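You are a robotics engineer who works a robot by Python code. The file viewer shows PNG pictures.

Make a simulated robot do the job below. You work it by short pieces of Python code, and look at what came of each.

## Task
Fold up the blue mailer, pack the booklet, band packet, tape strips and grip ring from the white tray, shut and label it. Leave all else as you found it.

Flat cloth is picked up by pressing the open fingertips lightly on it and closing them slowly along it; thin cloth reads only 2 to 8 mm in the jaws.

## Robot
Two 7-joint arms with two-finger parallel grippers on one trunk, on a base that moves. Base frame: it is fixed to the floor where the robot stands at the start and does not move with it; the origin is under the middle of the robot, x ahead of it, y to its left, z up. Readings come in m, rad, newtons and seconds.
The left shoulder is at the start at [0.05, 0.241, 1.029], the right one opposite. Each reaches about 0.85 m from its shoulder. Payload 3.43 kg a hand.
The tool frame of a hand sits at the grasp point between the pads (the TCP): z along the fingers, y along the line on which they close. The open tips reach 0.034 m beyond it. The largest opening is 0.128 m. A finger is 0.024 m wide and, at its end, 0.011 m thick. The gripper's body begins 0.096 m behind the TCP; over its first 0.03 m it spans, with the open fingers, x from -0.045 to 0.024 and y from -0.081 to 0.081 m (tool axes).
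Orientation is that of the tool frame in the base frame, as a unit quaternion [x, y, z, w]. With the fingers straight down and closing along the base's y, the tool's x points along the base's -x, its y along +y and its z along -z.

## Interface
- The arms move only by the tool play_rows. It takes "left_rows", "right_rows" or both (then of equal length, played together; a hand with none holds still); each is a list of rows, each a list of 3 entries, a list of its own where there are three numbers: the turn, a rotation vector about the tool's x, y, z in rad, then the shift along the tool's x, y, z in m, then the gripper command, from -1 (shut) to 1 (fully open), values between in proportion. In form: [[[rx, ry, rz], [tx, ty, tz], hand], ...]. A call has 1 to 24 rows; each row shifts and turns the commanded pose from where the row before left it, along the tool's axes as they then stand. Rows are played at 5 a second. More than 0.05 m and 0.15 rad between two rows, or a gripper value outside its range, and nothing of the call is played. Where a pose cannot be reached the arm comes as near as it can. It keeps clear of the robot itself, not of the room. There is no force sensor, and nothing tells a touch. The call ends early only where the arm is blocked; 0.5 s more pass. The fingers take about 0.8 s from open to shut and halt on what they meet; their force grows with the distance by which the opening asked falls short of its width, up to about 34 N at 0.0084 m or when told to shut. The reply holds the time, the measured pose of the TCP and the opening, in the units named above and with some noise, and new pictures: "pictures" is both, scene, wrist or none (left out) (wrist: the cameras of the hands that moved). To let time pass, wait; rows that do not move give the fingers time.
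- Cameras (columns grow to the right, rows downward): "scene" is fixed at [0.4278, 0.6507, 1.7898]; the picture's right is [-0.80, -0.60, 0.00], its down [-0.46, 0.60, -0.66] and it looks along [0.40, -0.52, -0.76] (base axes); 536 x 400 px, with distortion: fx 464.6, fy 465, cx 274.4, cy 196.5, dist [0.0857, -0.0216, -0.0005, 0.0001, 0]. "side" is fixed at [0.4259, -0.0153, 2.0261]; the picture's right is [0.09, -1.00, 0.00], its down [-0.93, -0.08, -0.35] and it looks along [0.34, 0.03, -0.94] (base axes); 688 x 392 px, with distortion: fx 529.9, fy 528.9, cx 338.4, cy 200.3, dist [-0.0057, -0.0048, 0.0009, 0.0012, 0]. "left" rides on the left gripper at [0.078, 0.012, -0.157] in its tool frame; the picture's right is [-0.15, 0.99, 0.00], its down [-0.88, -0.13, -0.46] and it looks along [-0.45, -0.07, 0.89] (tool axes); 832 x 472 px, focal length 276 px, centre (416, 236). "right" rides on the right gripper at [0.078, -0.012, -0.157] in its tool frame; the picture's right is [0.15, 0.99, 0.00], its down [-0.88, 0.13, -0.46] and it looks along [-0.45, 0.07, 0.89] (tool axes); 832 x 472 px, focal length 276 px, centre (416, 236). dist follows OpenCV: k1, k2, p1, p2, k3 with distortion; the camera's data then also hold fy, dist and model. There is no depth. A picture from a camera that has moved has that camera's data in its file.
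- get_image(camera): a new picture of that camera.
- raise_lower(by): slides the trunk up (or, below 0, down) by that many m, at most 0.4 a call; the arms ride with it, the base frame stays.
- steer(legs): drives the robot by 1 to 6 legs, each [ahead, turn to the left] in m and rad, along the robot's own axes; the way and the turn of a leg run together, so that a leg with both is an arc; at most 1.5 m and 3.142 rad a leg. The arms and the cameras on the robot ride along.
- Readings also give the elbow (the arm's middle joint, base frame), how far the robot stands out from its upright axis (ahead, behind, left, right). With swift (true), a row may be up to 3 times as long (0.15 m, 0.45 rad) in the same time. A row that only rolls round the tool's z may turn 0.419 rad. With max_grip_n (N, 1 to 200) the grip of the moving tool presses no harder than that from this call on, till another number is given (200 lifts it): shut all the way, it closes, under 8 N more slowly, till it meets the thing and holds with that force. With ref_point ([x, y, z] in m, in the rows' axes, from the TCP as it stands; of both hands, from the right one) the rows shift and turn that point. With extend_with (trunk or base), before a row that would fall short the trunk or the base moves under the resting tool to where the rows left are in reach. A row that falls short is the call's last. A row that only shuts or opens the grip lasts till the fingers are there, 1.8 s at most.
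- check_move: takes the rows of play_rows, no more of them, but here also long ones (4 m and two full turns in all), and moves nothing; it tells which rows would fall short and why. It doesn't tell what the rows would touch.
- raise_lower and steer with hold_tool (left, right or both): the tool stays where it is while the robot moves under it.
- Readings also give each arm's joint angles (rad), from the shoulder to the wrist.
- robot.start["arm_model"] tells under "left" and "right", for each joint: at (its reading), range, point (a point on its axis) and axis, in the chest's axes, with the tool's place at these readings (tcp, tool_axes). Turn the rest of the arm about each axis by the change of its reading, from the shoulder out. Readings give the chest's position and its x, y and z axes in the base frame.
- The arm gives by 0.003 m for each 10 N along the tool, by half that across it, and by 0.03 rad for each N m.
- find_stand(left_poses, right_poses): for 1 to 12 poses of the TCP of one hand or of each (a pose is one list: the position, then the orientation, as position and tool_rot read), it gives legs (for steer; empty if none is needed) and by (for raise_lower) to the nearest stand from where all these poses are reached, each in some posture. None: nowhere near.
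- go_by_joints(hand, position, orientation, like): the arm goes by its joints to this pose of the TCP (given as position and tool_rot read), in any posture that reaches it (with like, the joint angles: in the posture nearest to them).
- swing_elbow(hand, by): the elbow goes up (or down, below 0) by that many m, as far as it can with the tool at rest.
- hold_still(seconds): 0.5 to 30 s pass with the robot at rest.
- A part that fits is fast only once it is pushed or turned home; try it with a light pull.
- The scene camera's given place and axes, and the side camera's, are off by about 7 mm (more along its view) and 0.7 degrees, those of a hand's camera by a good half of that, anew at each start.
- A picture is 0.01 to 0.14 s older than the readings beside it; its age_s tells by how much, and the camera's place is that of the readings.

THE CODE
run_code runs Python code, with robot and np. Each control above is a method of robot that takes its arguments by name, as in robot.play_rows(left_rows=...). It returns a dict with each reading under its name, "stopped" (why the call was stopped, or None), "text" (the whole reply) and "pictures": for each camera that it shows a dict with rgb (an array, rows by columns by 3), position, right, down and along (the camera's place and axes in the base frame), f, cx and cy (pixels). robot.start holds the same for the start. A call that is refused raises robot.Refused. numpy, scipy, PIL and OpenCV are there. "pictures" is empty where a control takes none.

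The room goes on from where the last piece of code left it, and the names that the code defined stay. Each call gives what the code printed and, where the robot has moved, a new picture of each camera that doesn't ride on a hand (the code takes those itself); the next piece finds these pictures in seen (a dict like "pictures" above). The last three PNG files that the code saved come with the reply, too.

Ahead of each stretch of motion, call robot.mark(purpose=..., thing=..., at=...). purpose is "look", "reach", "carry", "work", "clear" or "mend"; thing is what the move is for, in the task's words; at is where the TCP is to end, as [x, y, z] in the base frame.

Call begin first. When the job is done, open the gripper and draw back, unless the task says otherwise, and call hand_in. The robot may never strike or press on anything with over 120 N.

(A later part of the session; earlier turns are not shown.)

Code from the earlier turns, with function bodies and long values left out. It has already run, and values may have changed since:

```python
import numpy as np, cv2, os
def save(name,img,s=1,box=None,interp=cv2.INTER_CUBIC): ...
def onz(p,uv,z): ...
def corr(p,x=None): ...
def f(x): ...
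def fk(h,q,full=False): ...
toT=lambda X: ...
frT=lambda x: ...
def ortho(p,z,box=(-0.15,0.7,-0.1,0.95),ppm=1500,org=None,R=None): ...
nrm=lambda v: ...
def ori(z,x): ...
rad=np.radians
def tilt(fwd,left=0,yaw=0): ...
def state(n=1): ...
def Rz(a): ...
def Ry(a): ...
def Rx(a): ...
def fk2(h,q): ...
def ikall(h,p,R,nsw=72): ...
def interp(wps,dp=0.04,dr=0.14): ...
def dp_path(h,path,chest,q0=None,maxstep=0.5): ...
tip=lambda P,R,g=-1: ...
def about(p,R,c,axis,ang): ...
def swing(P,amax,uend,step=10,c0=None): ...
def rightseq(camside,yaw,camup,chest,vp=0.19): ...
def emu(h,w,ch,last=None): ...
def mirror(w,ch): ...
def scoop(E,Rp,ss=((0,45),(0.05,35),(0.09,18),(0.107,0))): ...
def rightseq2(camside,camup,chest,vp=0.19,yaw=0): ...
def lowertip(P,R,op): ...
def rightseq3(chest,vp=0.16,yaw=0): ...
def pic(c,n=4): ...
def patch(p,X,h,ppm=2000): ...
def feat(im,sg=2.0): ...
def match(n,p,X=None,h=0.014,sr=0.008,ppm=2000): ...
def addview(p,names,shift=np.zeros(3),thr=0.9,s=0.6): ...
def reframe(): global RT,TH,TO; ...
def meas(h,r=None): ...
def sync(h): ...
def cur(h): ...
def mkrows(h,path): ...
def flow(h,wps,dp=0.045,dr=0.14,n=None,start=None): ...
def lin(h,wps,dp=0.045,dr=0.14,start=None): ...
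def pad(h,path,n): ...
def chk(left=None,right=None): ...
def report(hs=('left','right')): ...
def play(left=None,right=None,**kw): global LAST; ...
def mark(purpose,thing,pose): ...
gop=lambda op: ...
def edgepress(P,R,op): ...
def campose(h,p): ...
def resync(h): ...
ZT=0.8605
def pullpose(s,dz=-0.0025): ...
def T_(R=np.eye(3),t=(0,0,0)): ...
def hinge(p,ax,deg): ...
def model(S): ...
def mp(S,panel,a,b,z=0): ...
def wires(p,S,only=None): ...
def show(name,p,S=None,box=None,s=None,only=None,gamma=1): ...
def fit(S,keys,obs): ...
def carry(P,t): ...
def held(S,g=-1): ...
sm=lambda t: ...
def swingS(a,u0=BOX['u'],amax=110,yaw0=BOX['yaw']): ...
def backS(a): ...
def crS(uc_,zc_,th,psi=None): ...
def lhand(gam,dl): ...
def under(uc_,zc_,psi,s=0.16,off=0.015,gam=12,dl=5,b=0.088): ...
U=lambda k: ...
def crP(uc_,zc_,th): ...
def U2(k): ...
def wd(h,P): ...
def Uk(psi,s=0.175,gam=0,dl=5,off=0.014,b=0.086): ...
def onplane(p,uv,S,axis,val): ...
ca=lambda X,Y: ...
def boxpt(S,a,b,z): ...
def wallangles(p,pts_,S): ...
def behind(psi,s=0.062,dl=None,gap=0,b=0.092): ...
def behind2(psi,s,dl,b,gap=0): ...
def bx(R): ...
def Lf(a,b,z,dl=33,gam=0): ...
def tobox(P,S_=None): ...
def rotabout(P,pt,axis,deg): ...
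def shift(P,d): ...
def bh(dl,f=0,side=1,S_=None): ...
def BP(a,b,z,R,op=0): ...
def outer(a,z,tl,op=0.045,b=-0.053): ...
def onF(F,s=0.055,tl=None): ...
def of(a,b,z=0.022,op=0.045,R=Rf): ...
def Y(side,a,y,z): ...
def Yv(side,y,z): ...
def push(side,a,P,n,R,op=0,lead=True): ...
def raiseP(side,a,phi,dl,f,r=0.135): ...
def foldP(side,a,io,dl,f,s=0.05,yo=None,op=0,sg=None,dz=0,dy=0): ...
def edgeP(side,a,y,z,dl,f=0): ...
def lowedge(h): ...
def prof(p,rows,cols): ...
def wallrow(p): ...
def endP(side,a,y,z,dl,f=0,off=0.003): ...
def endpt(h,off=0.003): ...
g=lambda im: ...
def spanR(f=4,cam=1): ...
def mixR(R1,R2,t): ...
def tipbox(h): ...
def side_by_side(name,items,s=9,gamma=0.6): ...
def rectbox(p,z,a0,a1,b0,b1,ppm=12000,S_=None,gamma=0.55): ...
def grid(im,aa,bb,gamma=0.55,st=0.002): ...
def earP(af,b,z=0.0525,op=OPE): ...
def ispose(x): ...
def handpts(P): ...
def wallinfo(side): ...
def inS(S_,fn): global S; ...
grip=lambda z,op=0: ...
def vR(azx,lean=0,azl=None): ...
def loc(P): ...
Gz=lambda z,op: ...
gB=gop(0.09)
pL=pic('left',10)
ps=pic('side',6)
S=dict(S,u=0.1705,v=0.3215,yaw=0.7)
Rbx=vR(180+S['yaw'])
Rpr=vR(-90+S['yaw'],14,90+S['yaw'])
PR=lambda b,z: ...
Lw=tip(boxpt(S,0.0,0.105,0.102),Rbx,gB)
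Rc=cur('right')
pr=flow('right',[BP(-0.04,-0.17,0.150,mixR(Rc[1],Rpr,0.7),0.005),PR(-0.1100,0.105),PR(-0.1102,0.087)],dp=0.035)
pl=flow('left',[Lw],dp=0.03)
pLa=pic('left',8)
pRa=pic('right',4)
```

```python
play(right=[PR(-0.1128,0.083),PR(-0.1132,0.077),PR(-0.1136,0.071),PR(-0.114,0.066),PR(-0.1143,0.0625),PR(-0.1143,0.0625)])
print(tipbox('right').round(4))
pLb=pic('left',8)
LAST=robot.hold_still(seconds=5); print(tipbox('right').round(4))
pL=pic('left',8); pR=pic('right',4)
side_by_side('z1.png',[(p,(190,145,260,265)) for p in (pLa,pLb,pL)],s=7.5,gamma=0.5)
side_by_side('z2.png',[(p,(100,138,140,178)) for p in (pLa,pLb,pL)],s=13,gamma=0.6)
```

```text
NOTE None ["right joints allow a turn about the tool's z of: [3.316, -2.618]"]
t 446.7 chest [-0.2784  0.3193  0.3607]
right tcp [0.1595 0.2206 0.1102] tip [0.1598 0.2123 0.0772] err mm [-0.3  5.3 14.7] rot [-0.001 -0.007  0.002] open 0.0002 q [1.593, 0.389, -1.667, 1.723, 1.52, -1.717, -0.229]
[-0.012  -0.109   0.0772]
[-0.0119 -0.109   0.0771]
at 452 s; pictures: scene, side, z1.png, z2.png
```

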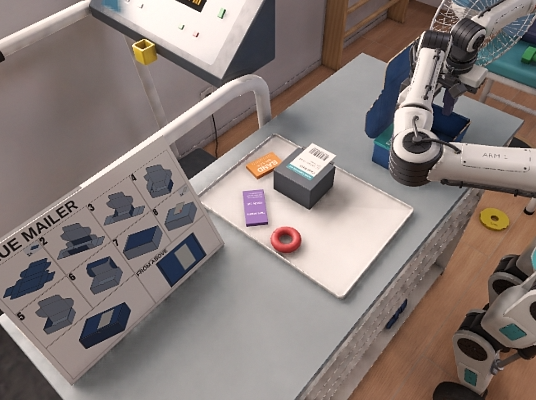

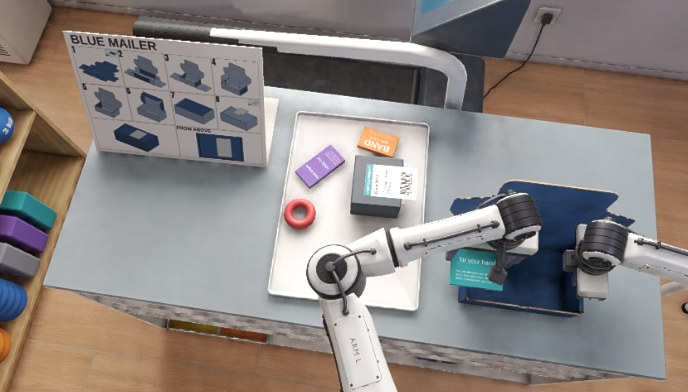

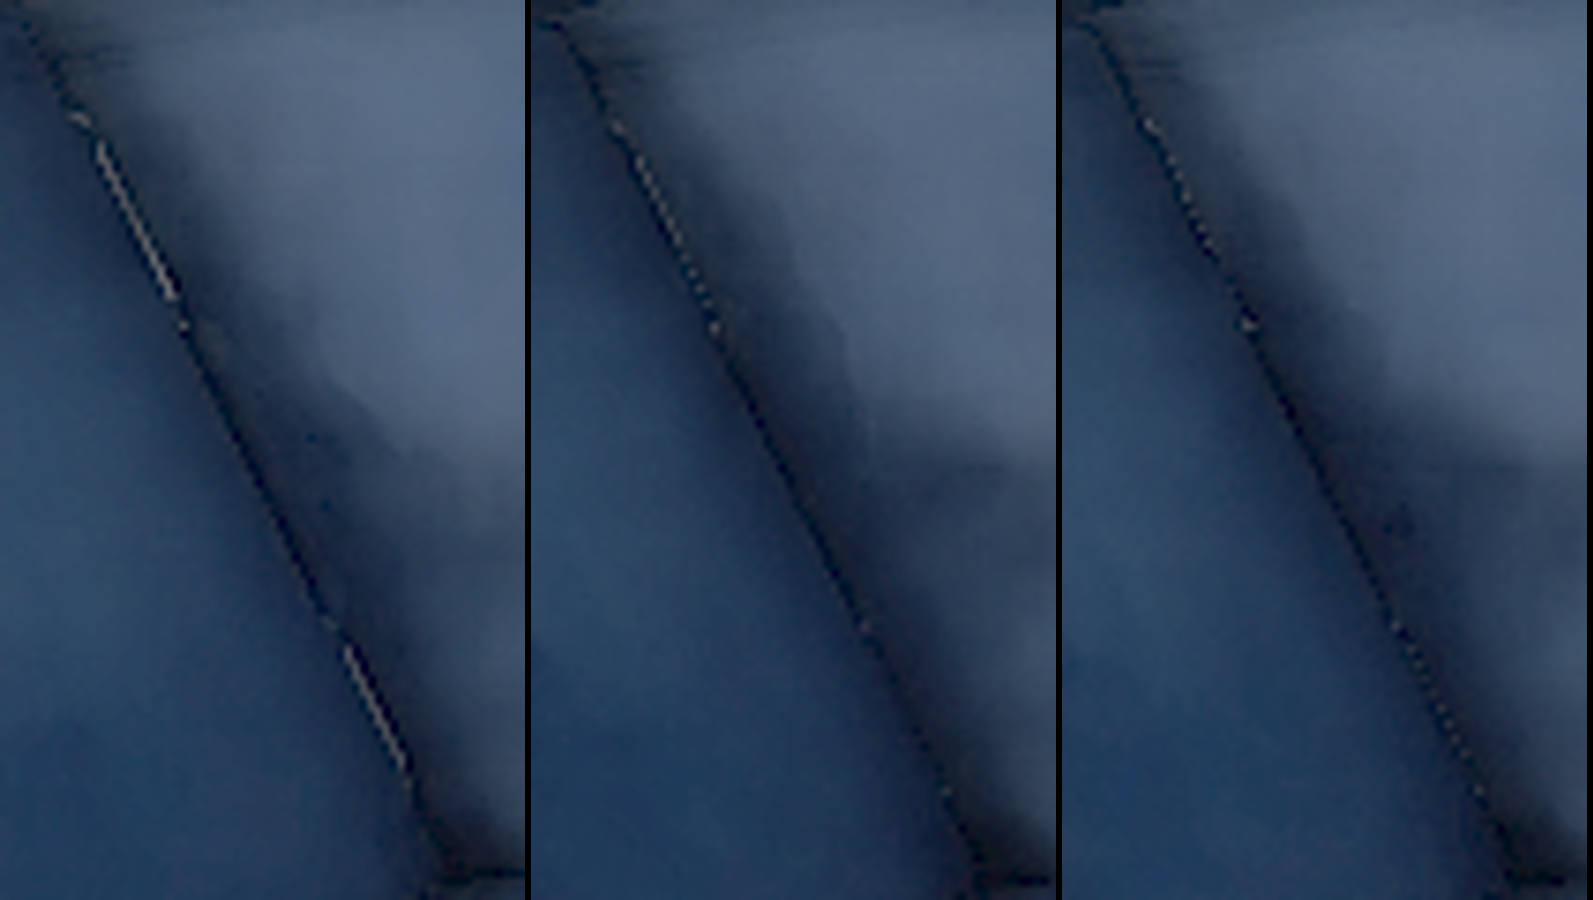

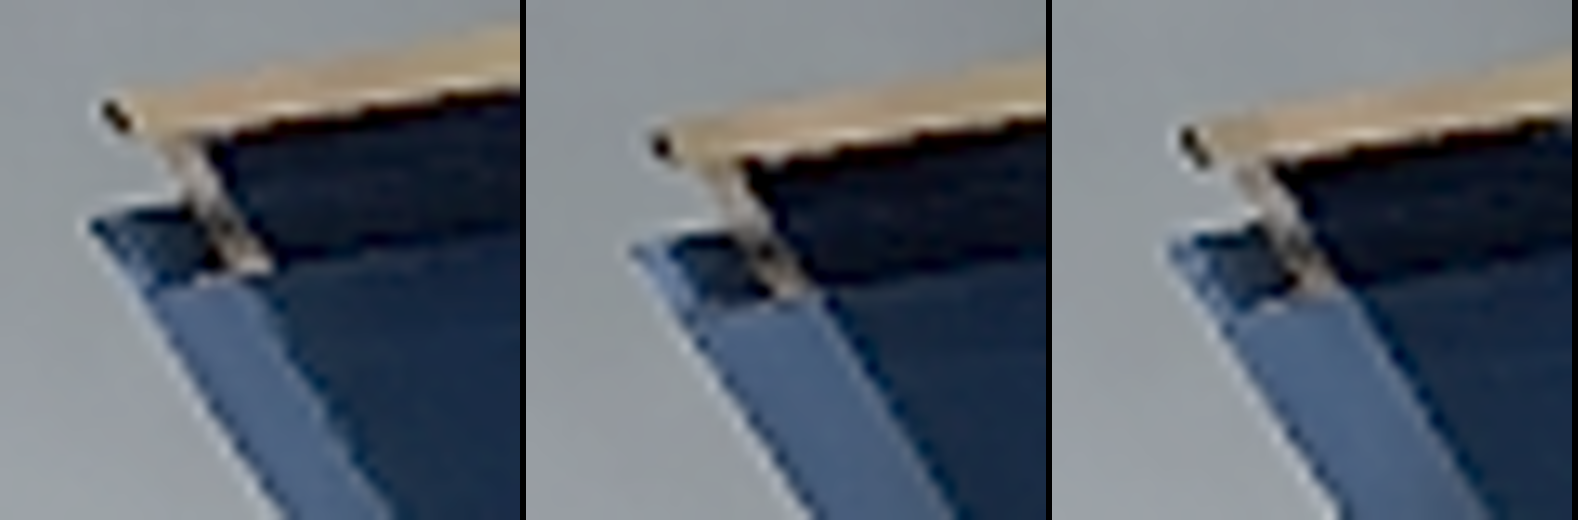

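```python
pLa2=pL
play(right=[PR(-0.1155,0.0590),PR(-0.1166,0.0560),PR(-0.1166,0.0560)])
print(tipbox('right').round(4))
pLb=pic('left',8)
LAST=robot.hold_still(seconds=30); print(tipbox('right').round(4), [l for l in LAST['text'].split('\n') if not l.startswith(('time','left_','right_','trunk travel','robot x','stands out','chest'))])
pL=pic('left',8)
side_by_side('z1.png',[(p,(190,145,260,265)) for p in (pLa2,pLb,pL)],s=7.5,gamma=0.5)
side_by_side('z2.png',[(p,(100,138,140,178)) for p in (pLa2,pLb,pL)],s=13,gamma=0.6)
```

```text
NOTE None ["right joints allow a turn about the tool's z of: [3.316, -2.618]"]
t 452.4 chest [-0.2798  0.3202  0.3593]
right tcp [0.1598 0.2193 0.11  ] tip [0.1602 0.211  0.077 ] err mm [-0.1  6.3 21. ] rot [-0.001 -0.01   0.004] open 0.0002 q [1.592, 0.393, -1.667, 1.726, 1.513, -1.717, -0.229]
[-0.0116 -0.1103  0.077 ]
[-0.0114 -0.1107  0.0769] []
at 482 s; pictures: scene, side, z1.png, z2.png
```

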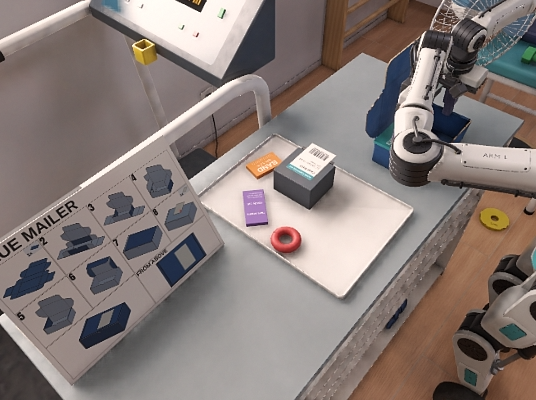

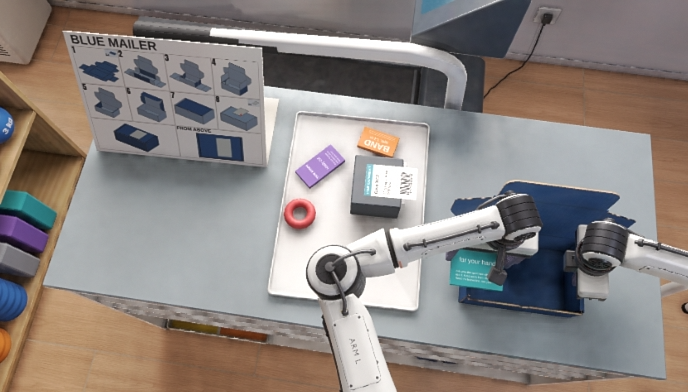

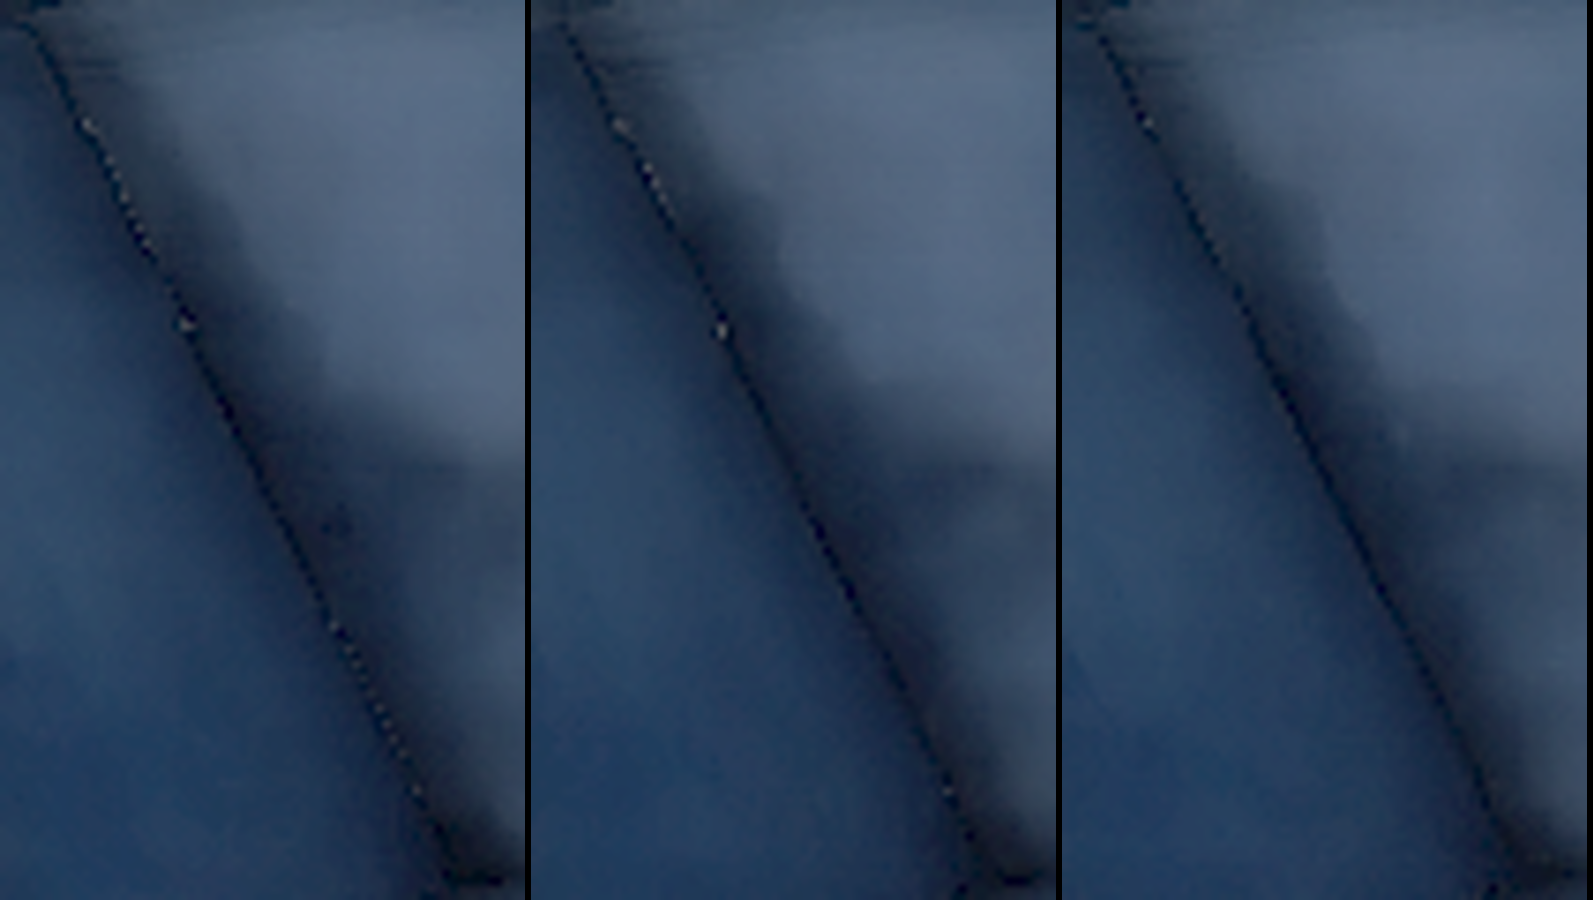

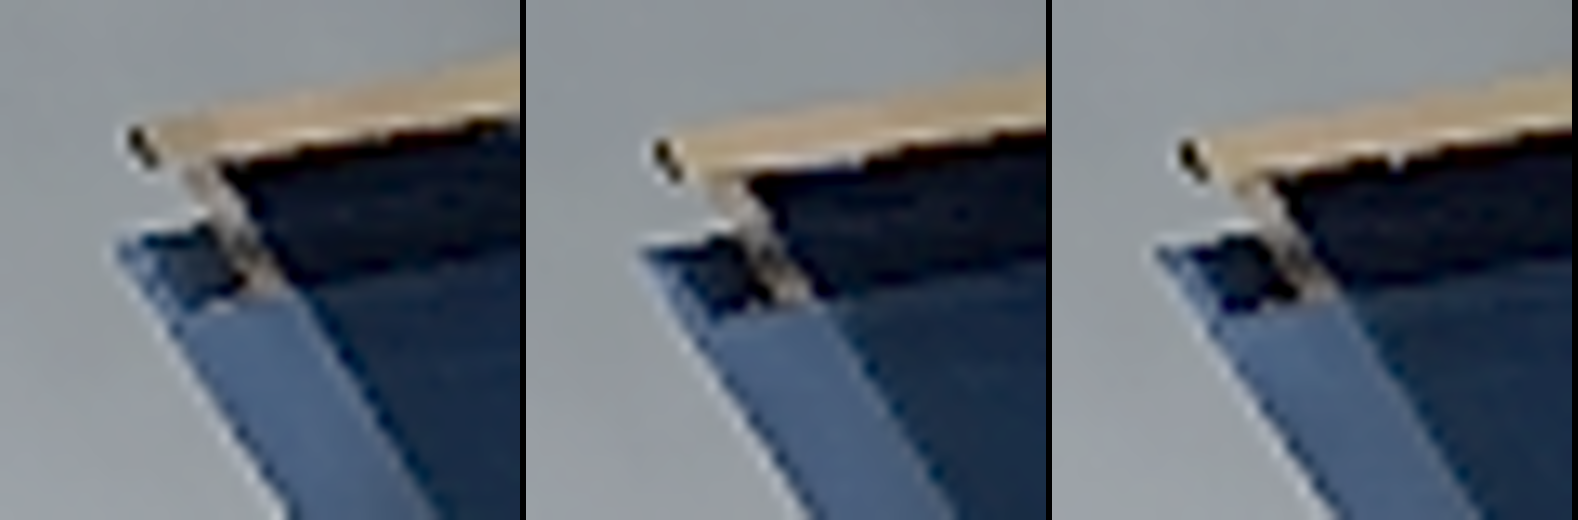

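```python
LAST=robot.hold_still(seconds=30)
pLb=pic('left',8)
mark('clear','blue mailer: right wall top',PR(-0.114,0.094))
play(right=[PR(-0.1145,0.065),PR(-0.112,0.075),PR(-0.1115,0.084),PR(-0.114,0.094)])
LAST=robot.hold_still(seconds=5)
pL=pic('left',8)
side_by_side('z1.png',[(p,(190,145,260,265)) for p in (pLa,pLb,pL)],s=7.5,gamma=0.5)
side_by_side('z2.png',[(p,(100,138,140,178)) for p in (pLa,pLb,pL)],s=13,gamma=0.6)
```

```text
NOTE None ["right joints allow a turn about the tool's z of: [3.142, -2.618]"]
t 513.7 chest [-0.2767  0.3197  0.3597]
right tcp [0.161  0.2167 0.1283] tip [0.1611 0.2087 0.0953] err mm [1.2 1.1 1.3] rot [ 0.007  0.001 -0.   ] open 0.0002 q [1.62, 0.4, -1.635, 1.724, 1.555, -1.752, -0.239]
at 519 s; pictures: scene, side, z1.png, z2.png
```

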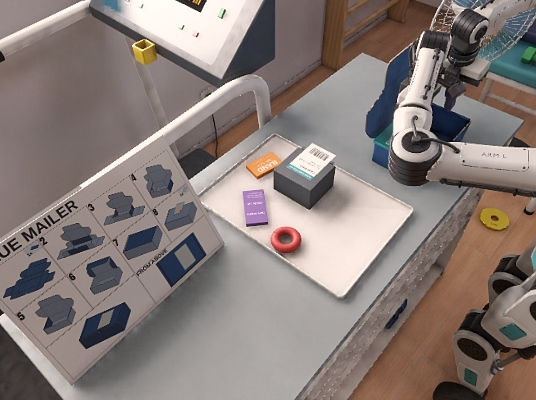

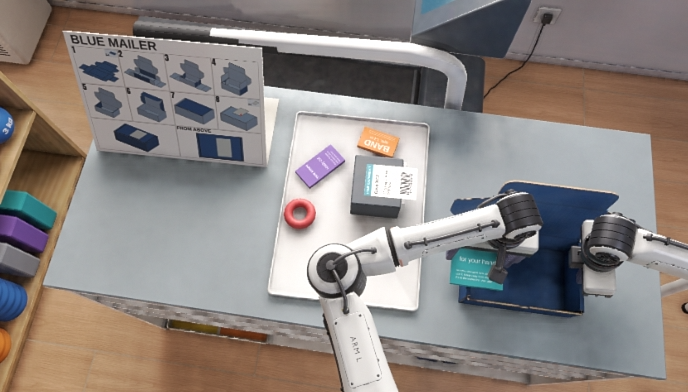

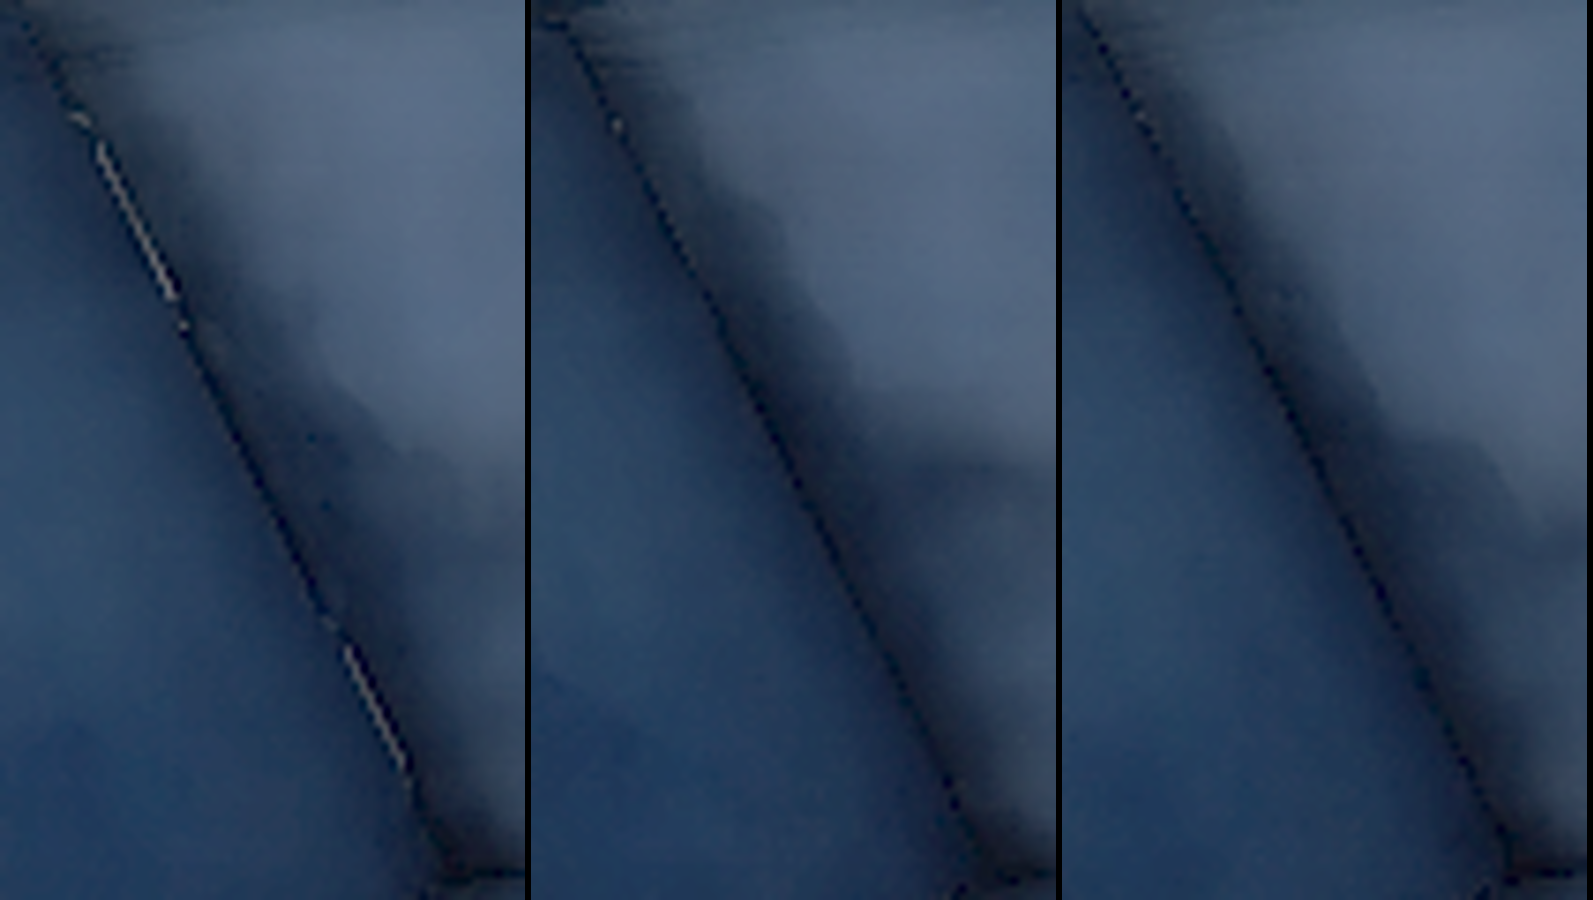

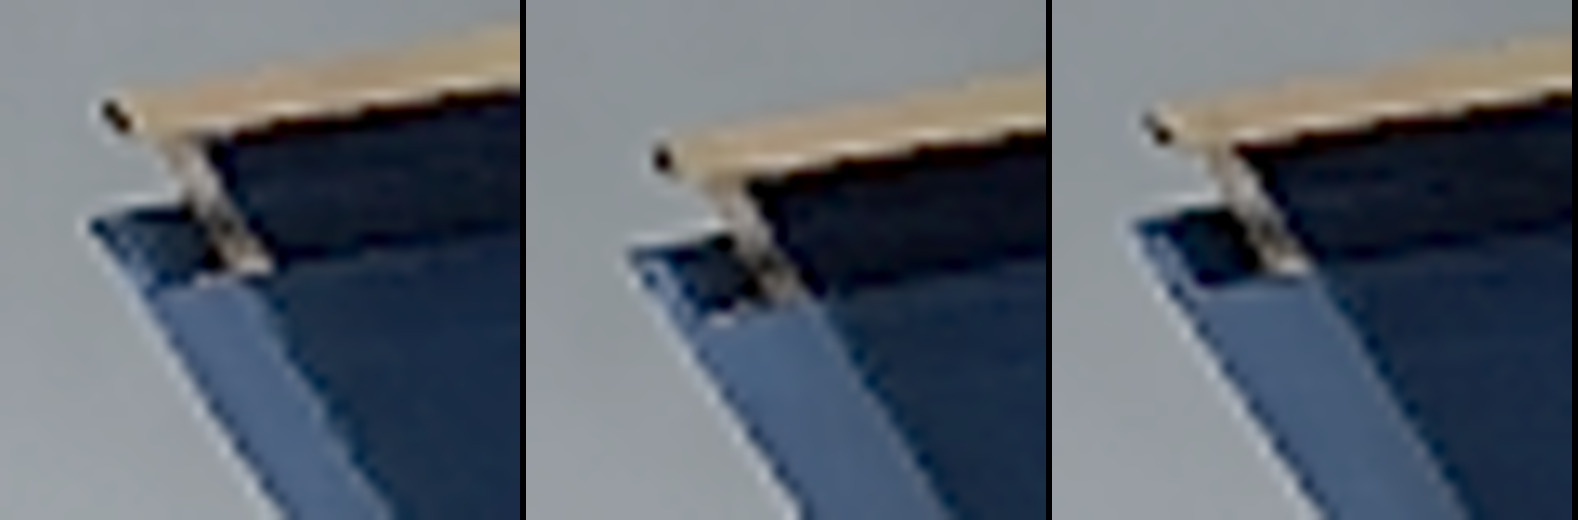

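```python
Rw=vR(-90+S['yaw'],0)
rwait=BP(0.02,-0.235,0.235,Rw,0.03)
pr=flow('right',[BP(-0.012,-0.15,0.135,mixR(Rpr,Rw,0.5),0.01),rwait],dp=0.04)
Bz=lambda b,z,g=gB:tip(boxpt(S,0.0045,b,z),Rbx,g)
pl=[cur('left')]+flow('left',[Bz(0.03,0.099),Bz(0.001,0.075),Bz(0,0.02)],dp=0.03)+[Bz(0,0.009),Bz(0,0.0046)]
print(len(pl),len(pr))
if chk(left=pl,right=pr):
    mark('carry','booklet',pl[-1])
    play(left=pl,right=pr)
pL=pic('left',4)
z1=show('z1.png',pL,S,(120,20,760,330),gamma=0.7,only=['base','F','B','oL','oR'])
```

```text
9 5
check(9 rows): every row is in reach
NOTE None ["left joints allow a turn about the tool's z of: [4.189, -1.745]", "right joints allow a turn about the tool's z of: [3.665, -2.269]"]
t 520.7 chest [-0.2764  0.3179  0.3623]
left tcp [0.1752 0.321  0.0384] tip [0.1752 0.321  0.0044] err mm [ 0.2 -0.5 -0.2] rot [ 0.    -0.002 -0.004] open 0.1048 q [1.288, 0.164, -1.478, 1.461, 1.286, -1.583, 1.265]
right tcp [0.1917 0.0898 0.2705] tip [0.1918 0.09   0.2365] err mm [-1.7  3.   1.5] rot [ 0.004 -0.004 -0.001] open 0.03 q [1.819, 0.827, -1.449, 1.686, 1.778, -1.847, -0.656]
at 521 s; pictures: scene, side, z1.png
```

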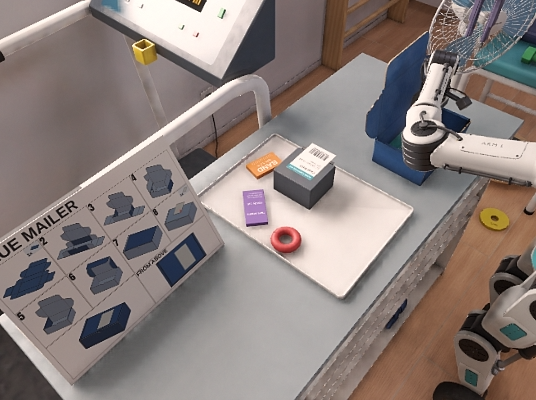

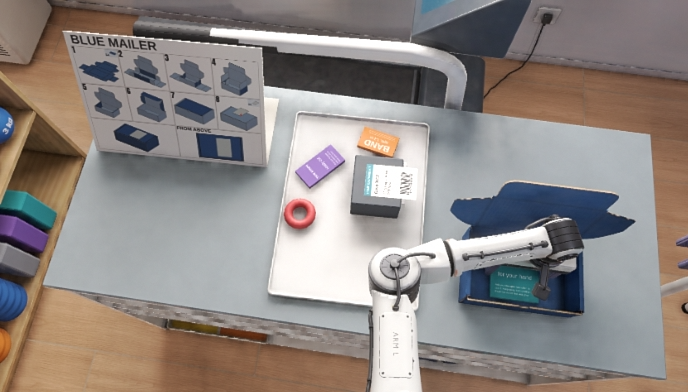

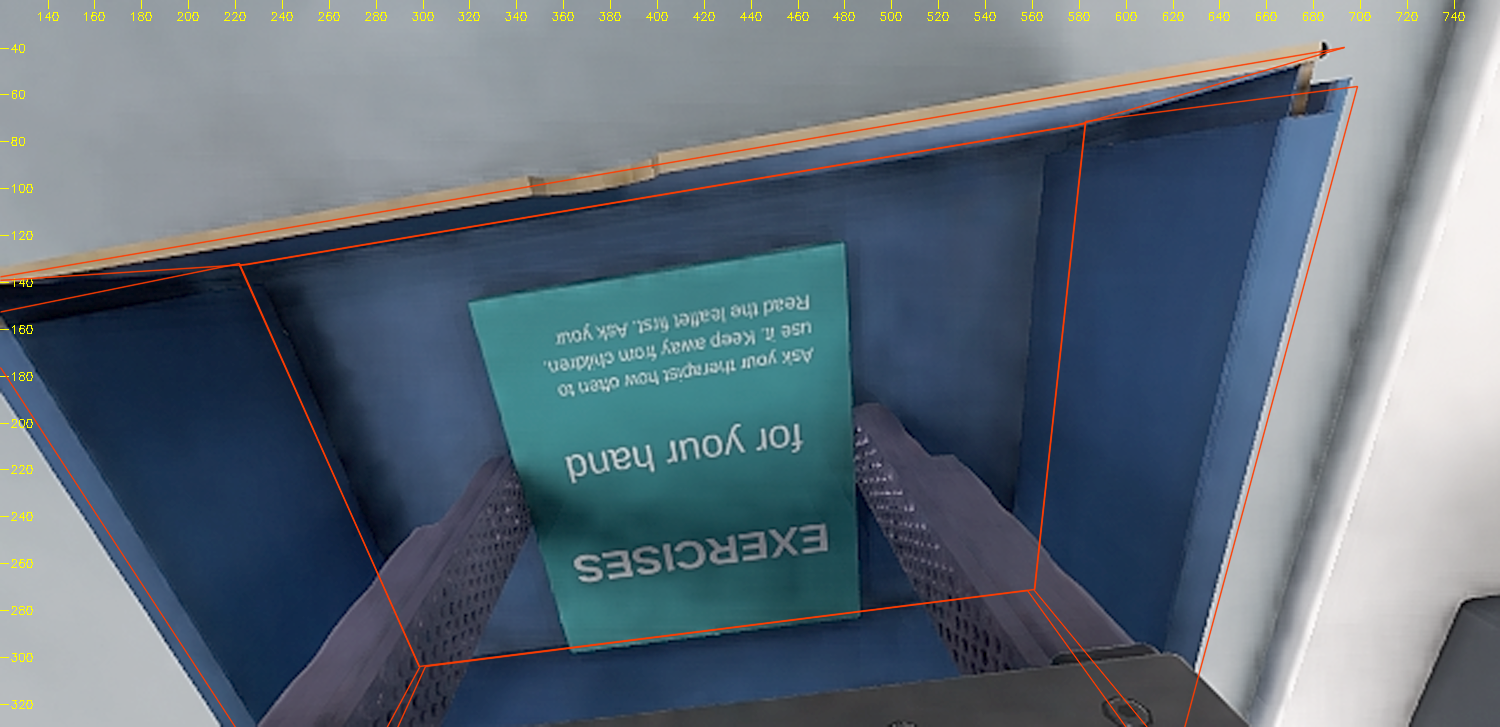

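```python
S=dict(S,v=0.3187)
cBand=np.array([0.451,0.6585,0]); azB=168
cTape=np.array([0.3705,0.792,0]); 
def dirv(az): return np.array([np.cos(rad(az)),np.sin(rad(az)),0])
def lowtip(c,R,zlow,op):
    "fingertips centred over c with their lowest corner at zlow"
    return tip(np.r_[c[:2],zlow+0.012*abs(R[2,0])],R,gop(op))
up=tip([0.15,0.6,0.14],vR(175,10),gop(0.11))
for ln in (18,21,24,27):
    P=lowtip(cBand-0.006*dirv(azB),vR(azB,ln),0.005,0.11)
    print(ln,round(wd('left',P),3)); chk(left=[up,shift(P,[0,0,0.06]),P])
for ln in (8,12,16,20):
    P=lowtip(cTape,vR(228,ln),0.005,0.125)
    print(ln,round(wd('left',P),3)); chk(left=[up,shift(P,[0,0,0.06]),P])
```

```text
18 0.625
check(3 rows): left hand would fall short: row 2, 3 (row 2: the arm is stretched; short by 0.007 m and 0.0 rad; no clear posture reaches the last pose from here; it does with the base 0.1 m ahead and 0.0 to the left; it does with the tool turned by [0.244, -0.454, 0.122] rad about the base axes; with extend_with the robot looks for a place from which the rows are in reach)
21 0.613
check(3 rows): every row is in reach
24 0.602
check(3 rows): every row is in reach
27 0.592
check(3 rows): every row is in reach
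8 0.618
check(3 rows): left hand would fall short: row 3 (row 3: the arm is stretched; short by 0.04 m and 0.0 rad; the last pose is in reach with the trunk moved by -0.1 m; with extend_with the robot looks for a place from which the rows are in reach)
12 0.602
check(3 rows): every row is in reach
16 0.587
check(3 rows): every row is in reach
20 0.573
check(3 rows): every row is in reach
at 521 s; pictures: scene, side
```

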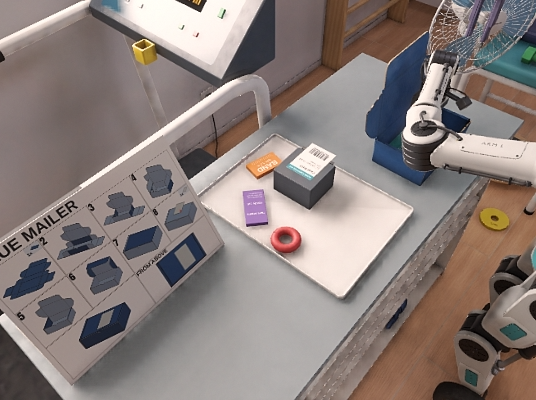

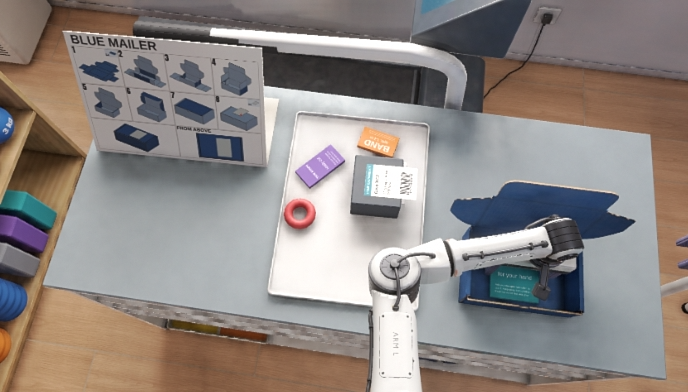

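```python
Rband=vR(azB,25)
g=gop(0.113)
o0=Bz(0,0.0046,g)
preB=tip(np.r_[cBand[:2]+[-0.004,0],0.078],Rband,gop(0.110))
wps=[Bz(0,0.04,g),tip(boxpt(S,-0.005,0.03,0.108),Rbx,g),tip([0.17,0.56,0.135],mixR(Rbx,Rband,0.4),g),tip([0.26,0.645,0.135],mixR(Rbx,Rband,0.8),gop(0.110)),tip([0.405,0.66,0.122],Rband,gop(0.110)),preB]
pl=[o0,o0]+flow('left',wps,start=o0,dp=0.045)
print(len(pl))
if chk(left=pl):
    mark('reach','band packet',preB)
    play(left=pl)
pL=pic('left',6)
z1=show('z1.png',pL,None,(200,0,680,330),gamma=0.9)
save('z2.png',ortho(corr(pL),0.0175,box=(0.36,0.54,0.56,0.76),ppm=5000))
```

```text
17
check(17 rows): every row is in reach
NOTE None ["left joints allow a turn about the tool's z of: [2.967, -3.142]"]
t 524.7 chest [-0.2766  0.3196  0.3632]
left tcp [0.4332 0.6628 0.1082] tip [0.4473 0.6599 0.0774] err mm [ 0.3  1.4 -0.6] rot [ 0.002 -0.001  0.001] open 0.1098 q [1.372, 0.531, -1.213, 0.744, 1.293, -1.178, -0.065]
at 525 s; pictures: scene, side, z1.png, z2.png
```

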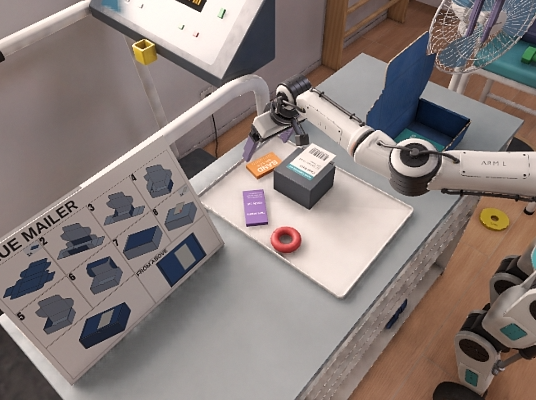

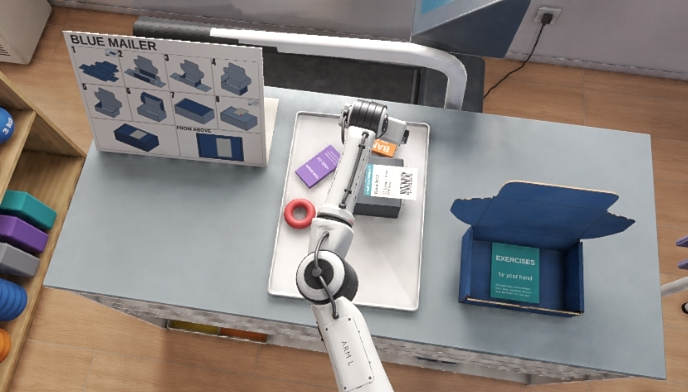

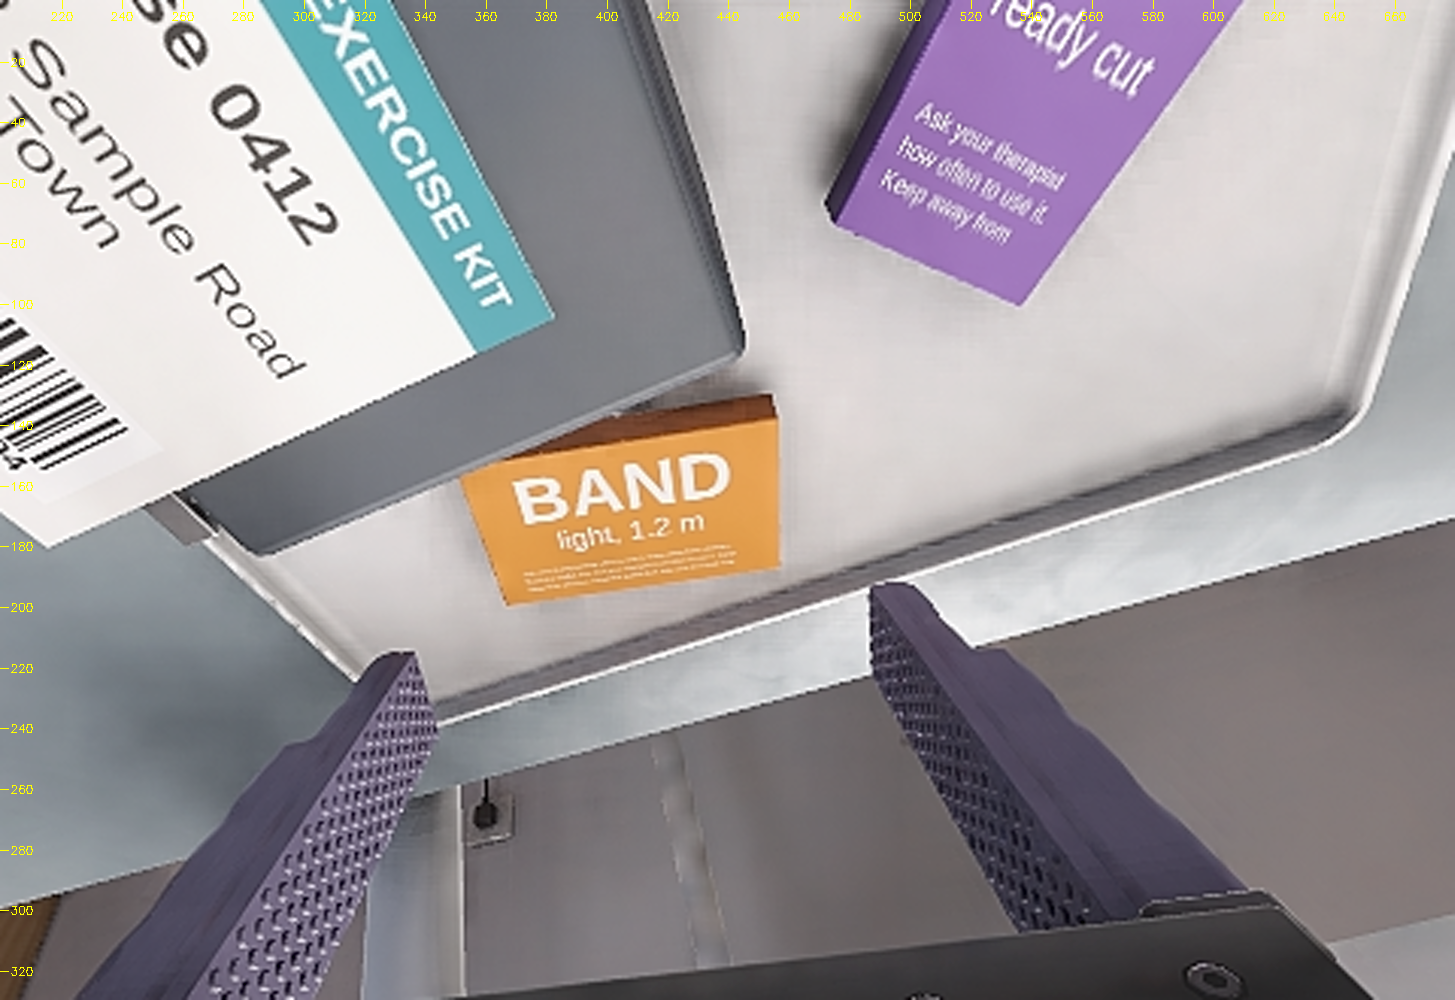

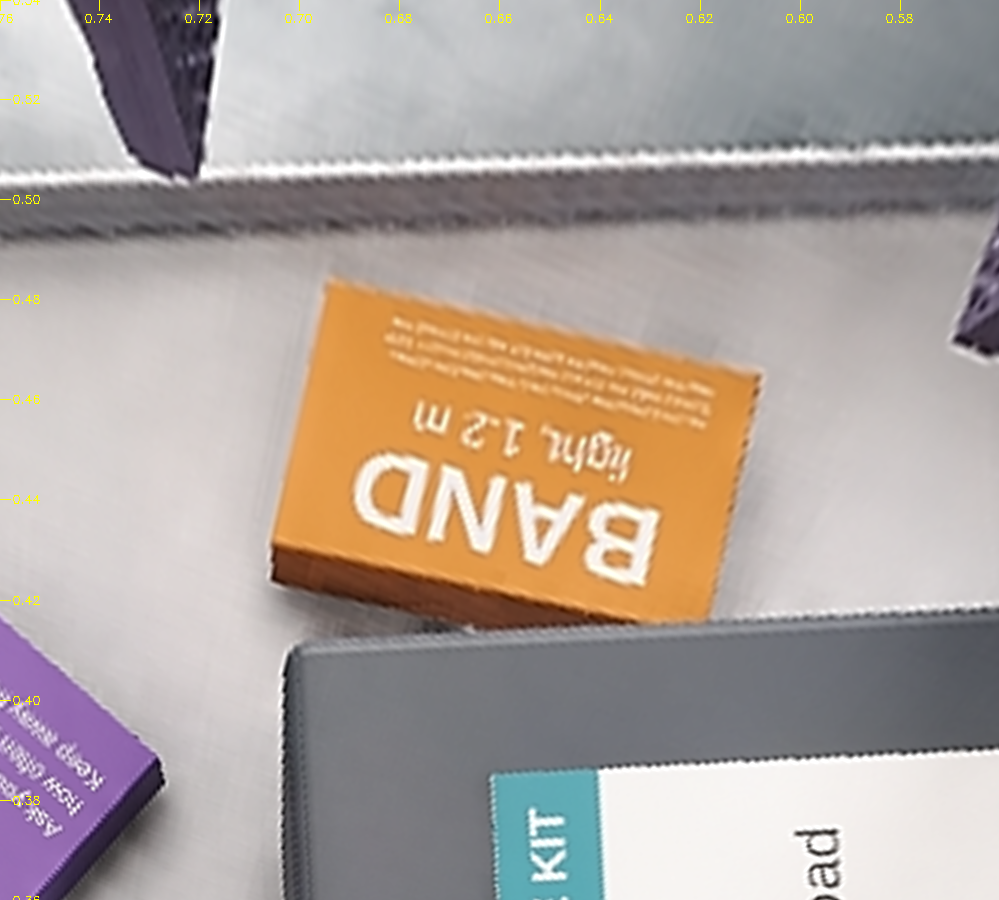

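```python
pLband=pL
cBand=np.array([0.450,0.6563,0])
GB=lowtip(cBand-0.004*dirv(azB),Rband,0.0053,0.110)
mark('reach','band packet',GB)
pl=flow('left',[shift(GB,[-0.002,0,0.03]),GB],dp=0.02)
play(left=pl+[GB])
if abs(meas('left')[0][2]-GB[0][2])<0.003:
    gBand=gop(0.07)
    play(left=[(GB[0],GB[1],gBand)],max_grip_n=12)
pL=pic('left',3)
z1=show('z1.png',pL,None,(200,0,680,330),gamma=0.9)
for nm,uv,z in (('tape c1',(476,73.5),0.016),('tape c2',(536,100),0.016),('tape foot',(471.7,67),0.004),('label back-left',(382,104),0.0805),('label back-right',(215,180),0.0805),('block',(444,116),0.08),('block',(287,182),0.08)):
    print(nm,toT(onz(corr(pLband),uv,ZT+z)).round(4))
```

```text
NOTE None ["left joints allow a turn about the tool's z of: [2.793, -3.142]"]
t 526.3 chest [-0.2764  0.3195  0.3631]
left tcp [0.4401 0.6579 0.04  ] tip [0.4543 0.6549 0.0092] err mm [ 0.3 -0.6 -1.2] rot [-0.    -0.003  0.002] open 0.1098 q [1.281, 0.435, -1.192, 0.572, 1.281, -1.051, -0.15]
NOTE None ["left joints allow a turn about the tool's z of: [2.793, -3.142]"]
t 528.2 chest [-0.2764  0.3195  0.3631]
left tcp [0.44   0.6581 0.0398] tip [0.4542 0.6552 0.009 ] err mm [ 0.1 -0.4 -1.4] rot [ 0.001 -0.003  0.005] open 0.0896 q [1.281, 0.436, -1.192, 0.574, 1.281, -1.051, -0.148]
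tape c1 [0.3896 0.7294 0.016 ]
tape c2 [0.4244 0.7688 0.016 ]
tape foot [0.3898 0.7288 0.004 ]
label back-left [0.3564 0.6749 0.0805]
label back-right [0.3616 0.5641 0.0805]
block [0.374  0.7019 0.08  ]
block [0.3792 0.6006 0.08  ]
at 528 s; pictures: scene, side, z1.png
```

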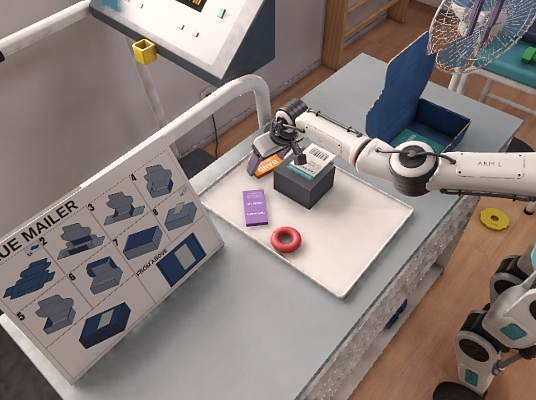

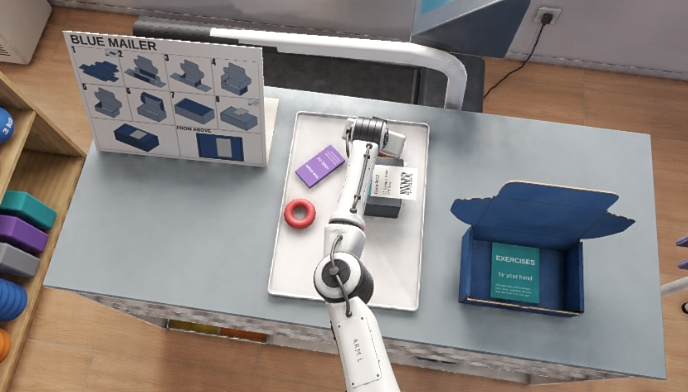

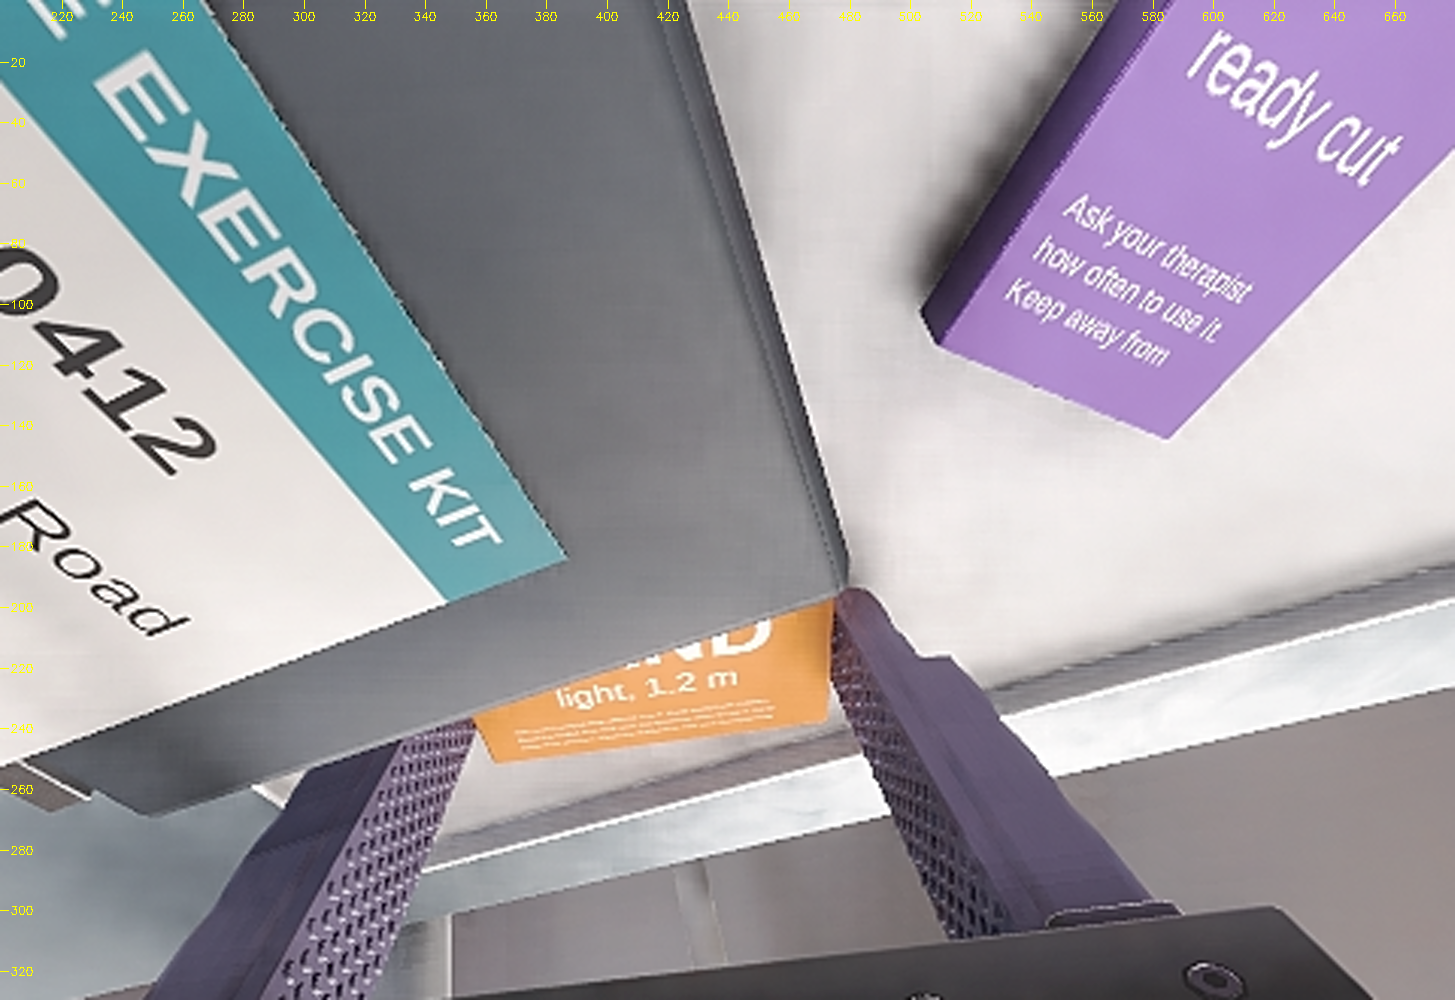

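```python
ps=pic('side'); pc_=pic('scene'); pl=pic('left')
show('a.png',ps,S,gamma=0.8); show('b.png',pc_,S,gamma=0.8); show('c.png',pl,None,gamma=0.8)
print(cur('left'),meas('left'))
```

```text
(array([0.4399, 0.6585, 0.0412]), array([[-0.8865,  0.2079,  0.4134],
       [ 0.1884,  0.9781, -0.0879],
       [-0.4226,  0.    , -0.9063]]), 0.09375) (array([0.44  , 0.6581, 0.0398]), array([[-0.886 ,  0.2032,  0.4168],
       [ 0.1847,  0.9791, -0.0846],
       [-0.4253,  0.002 , -0.9051]]))
at 528 s; pictures: a.png, b.png, c.png
```

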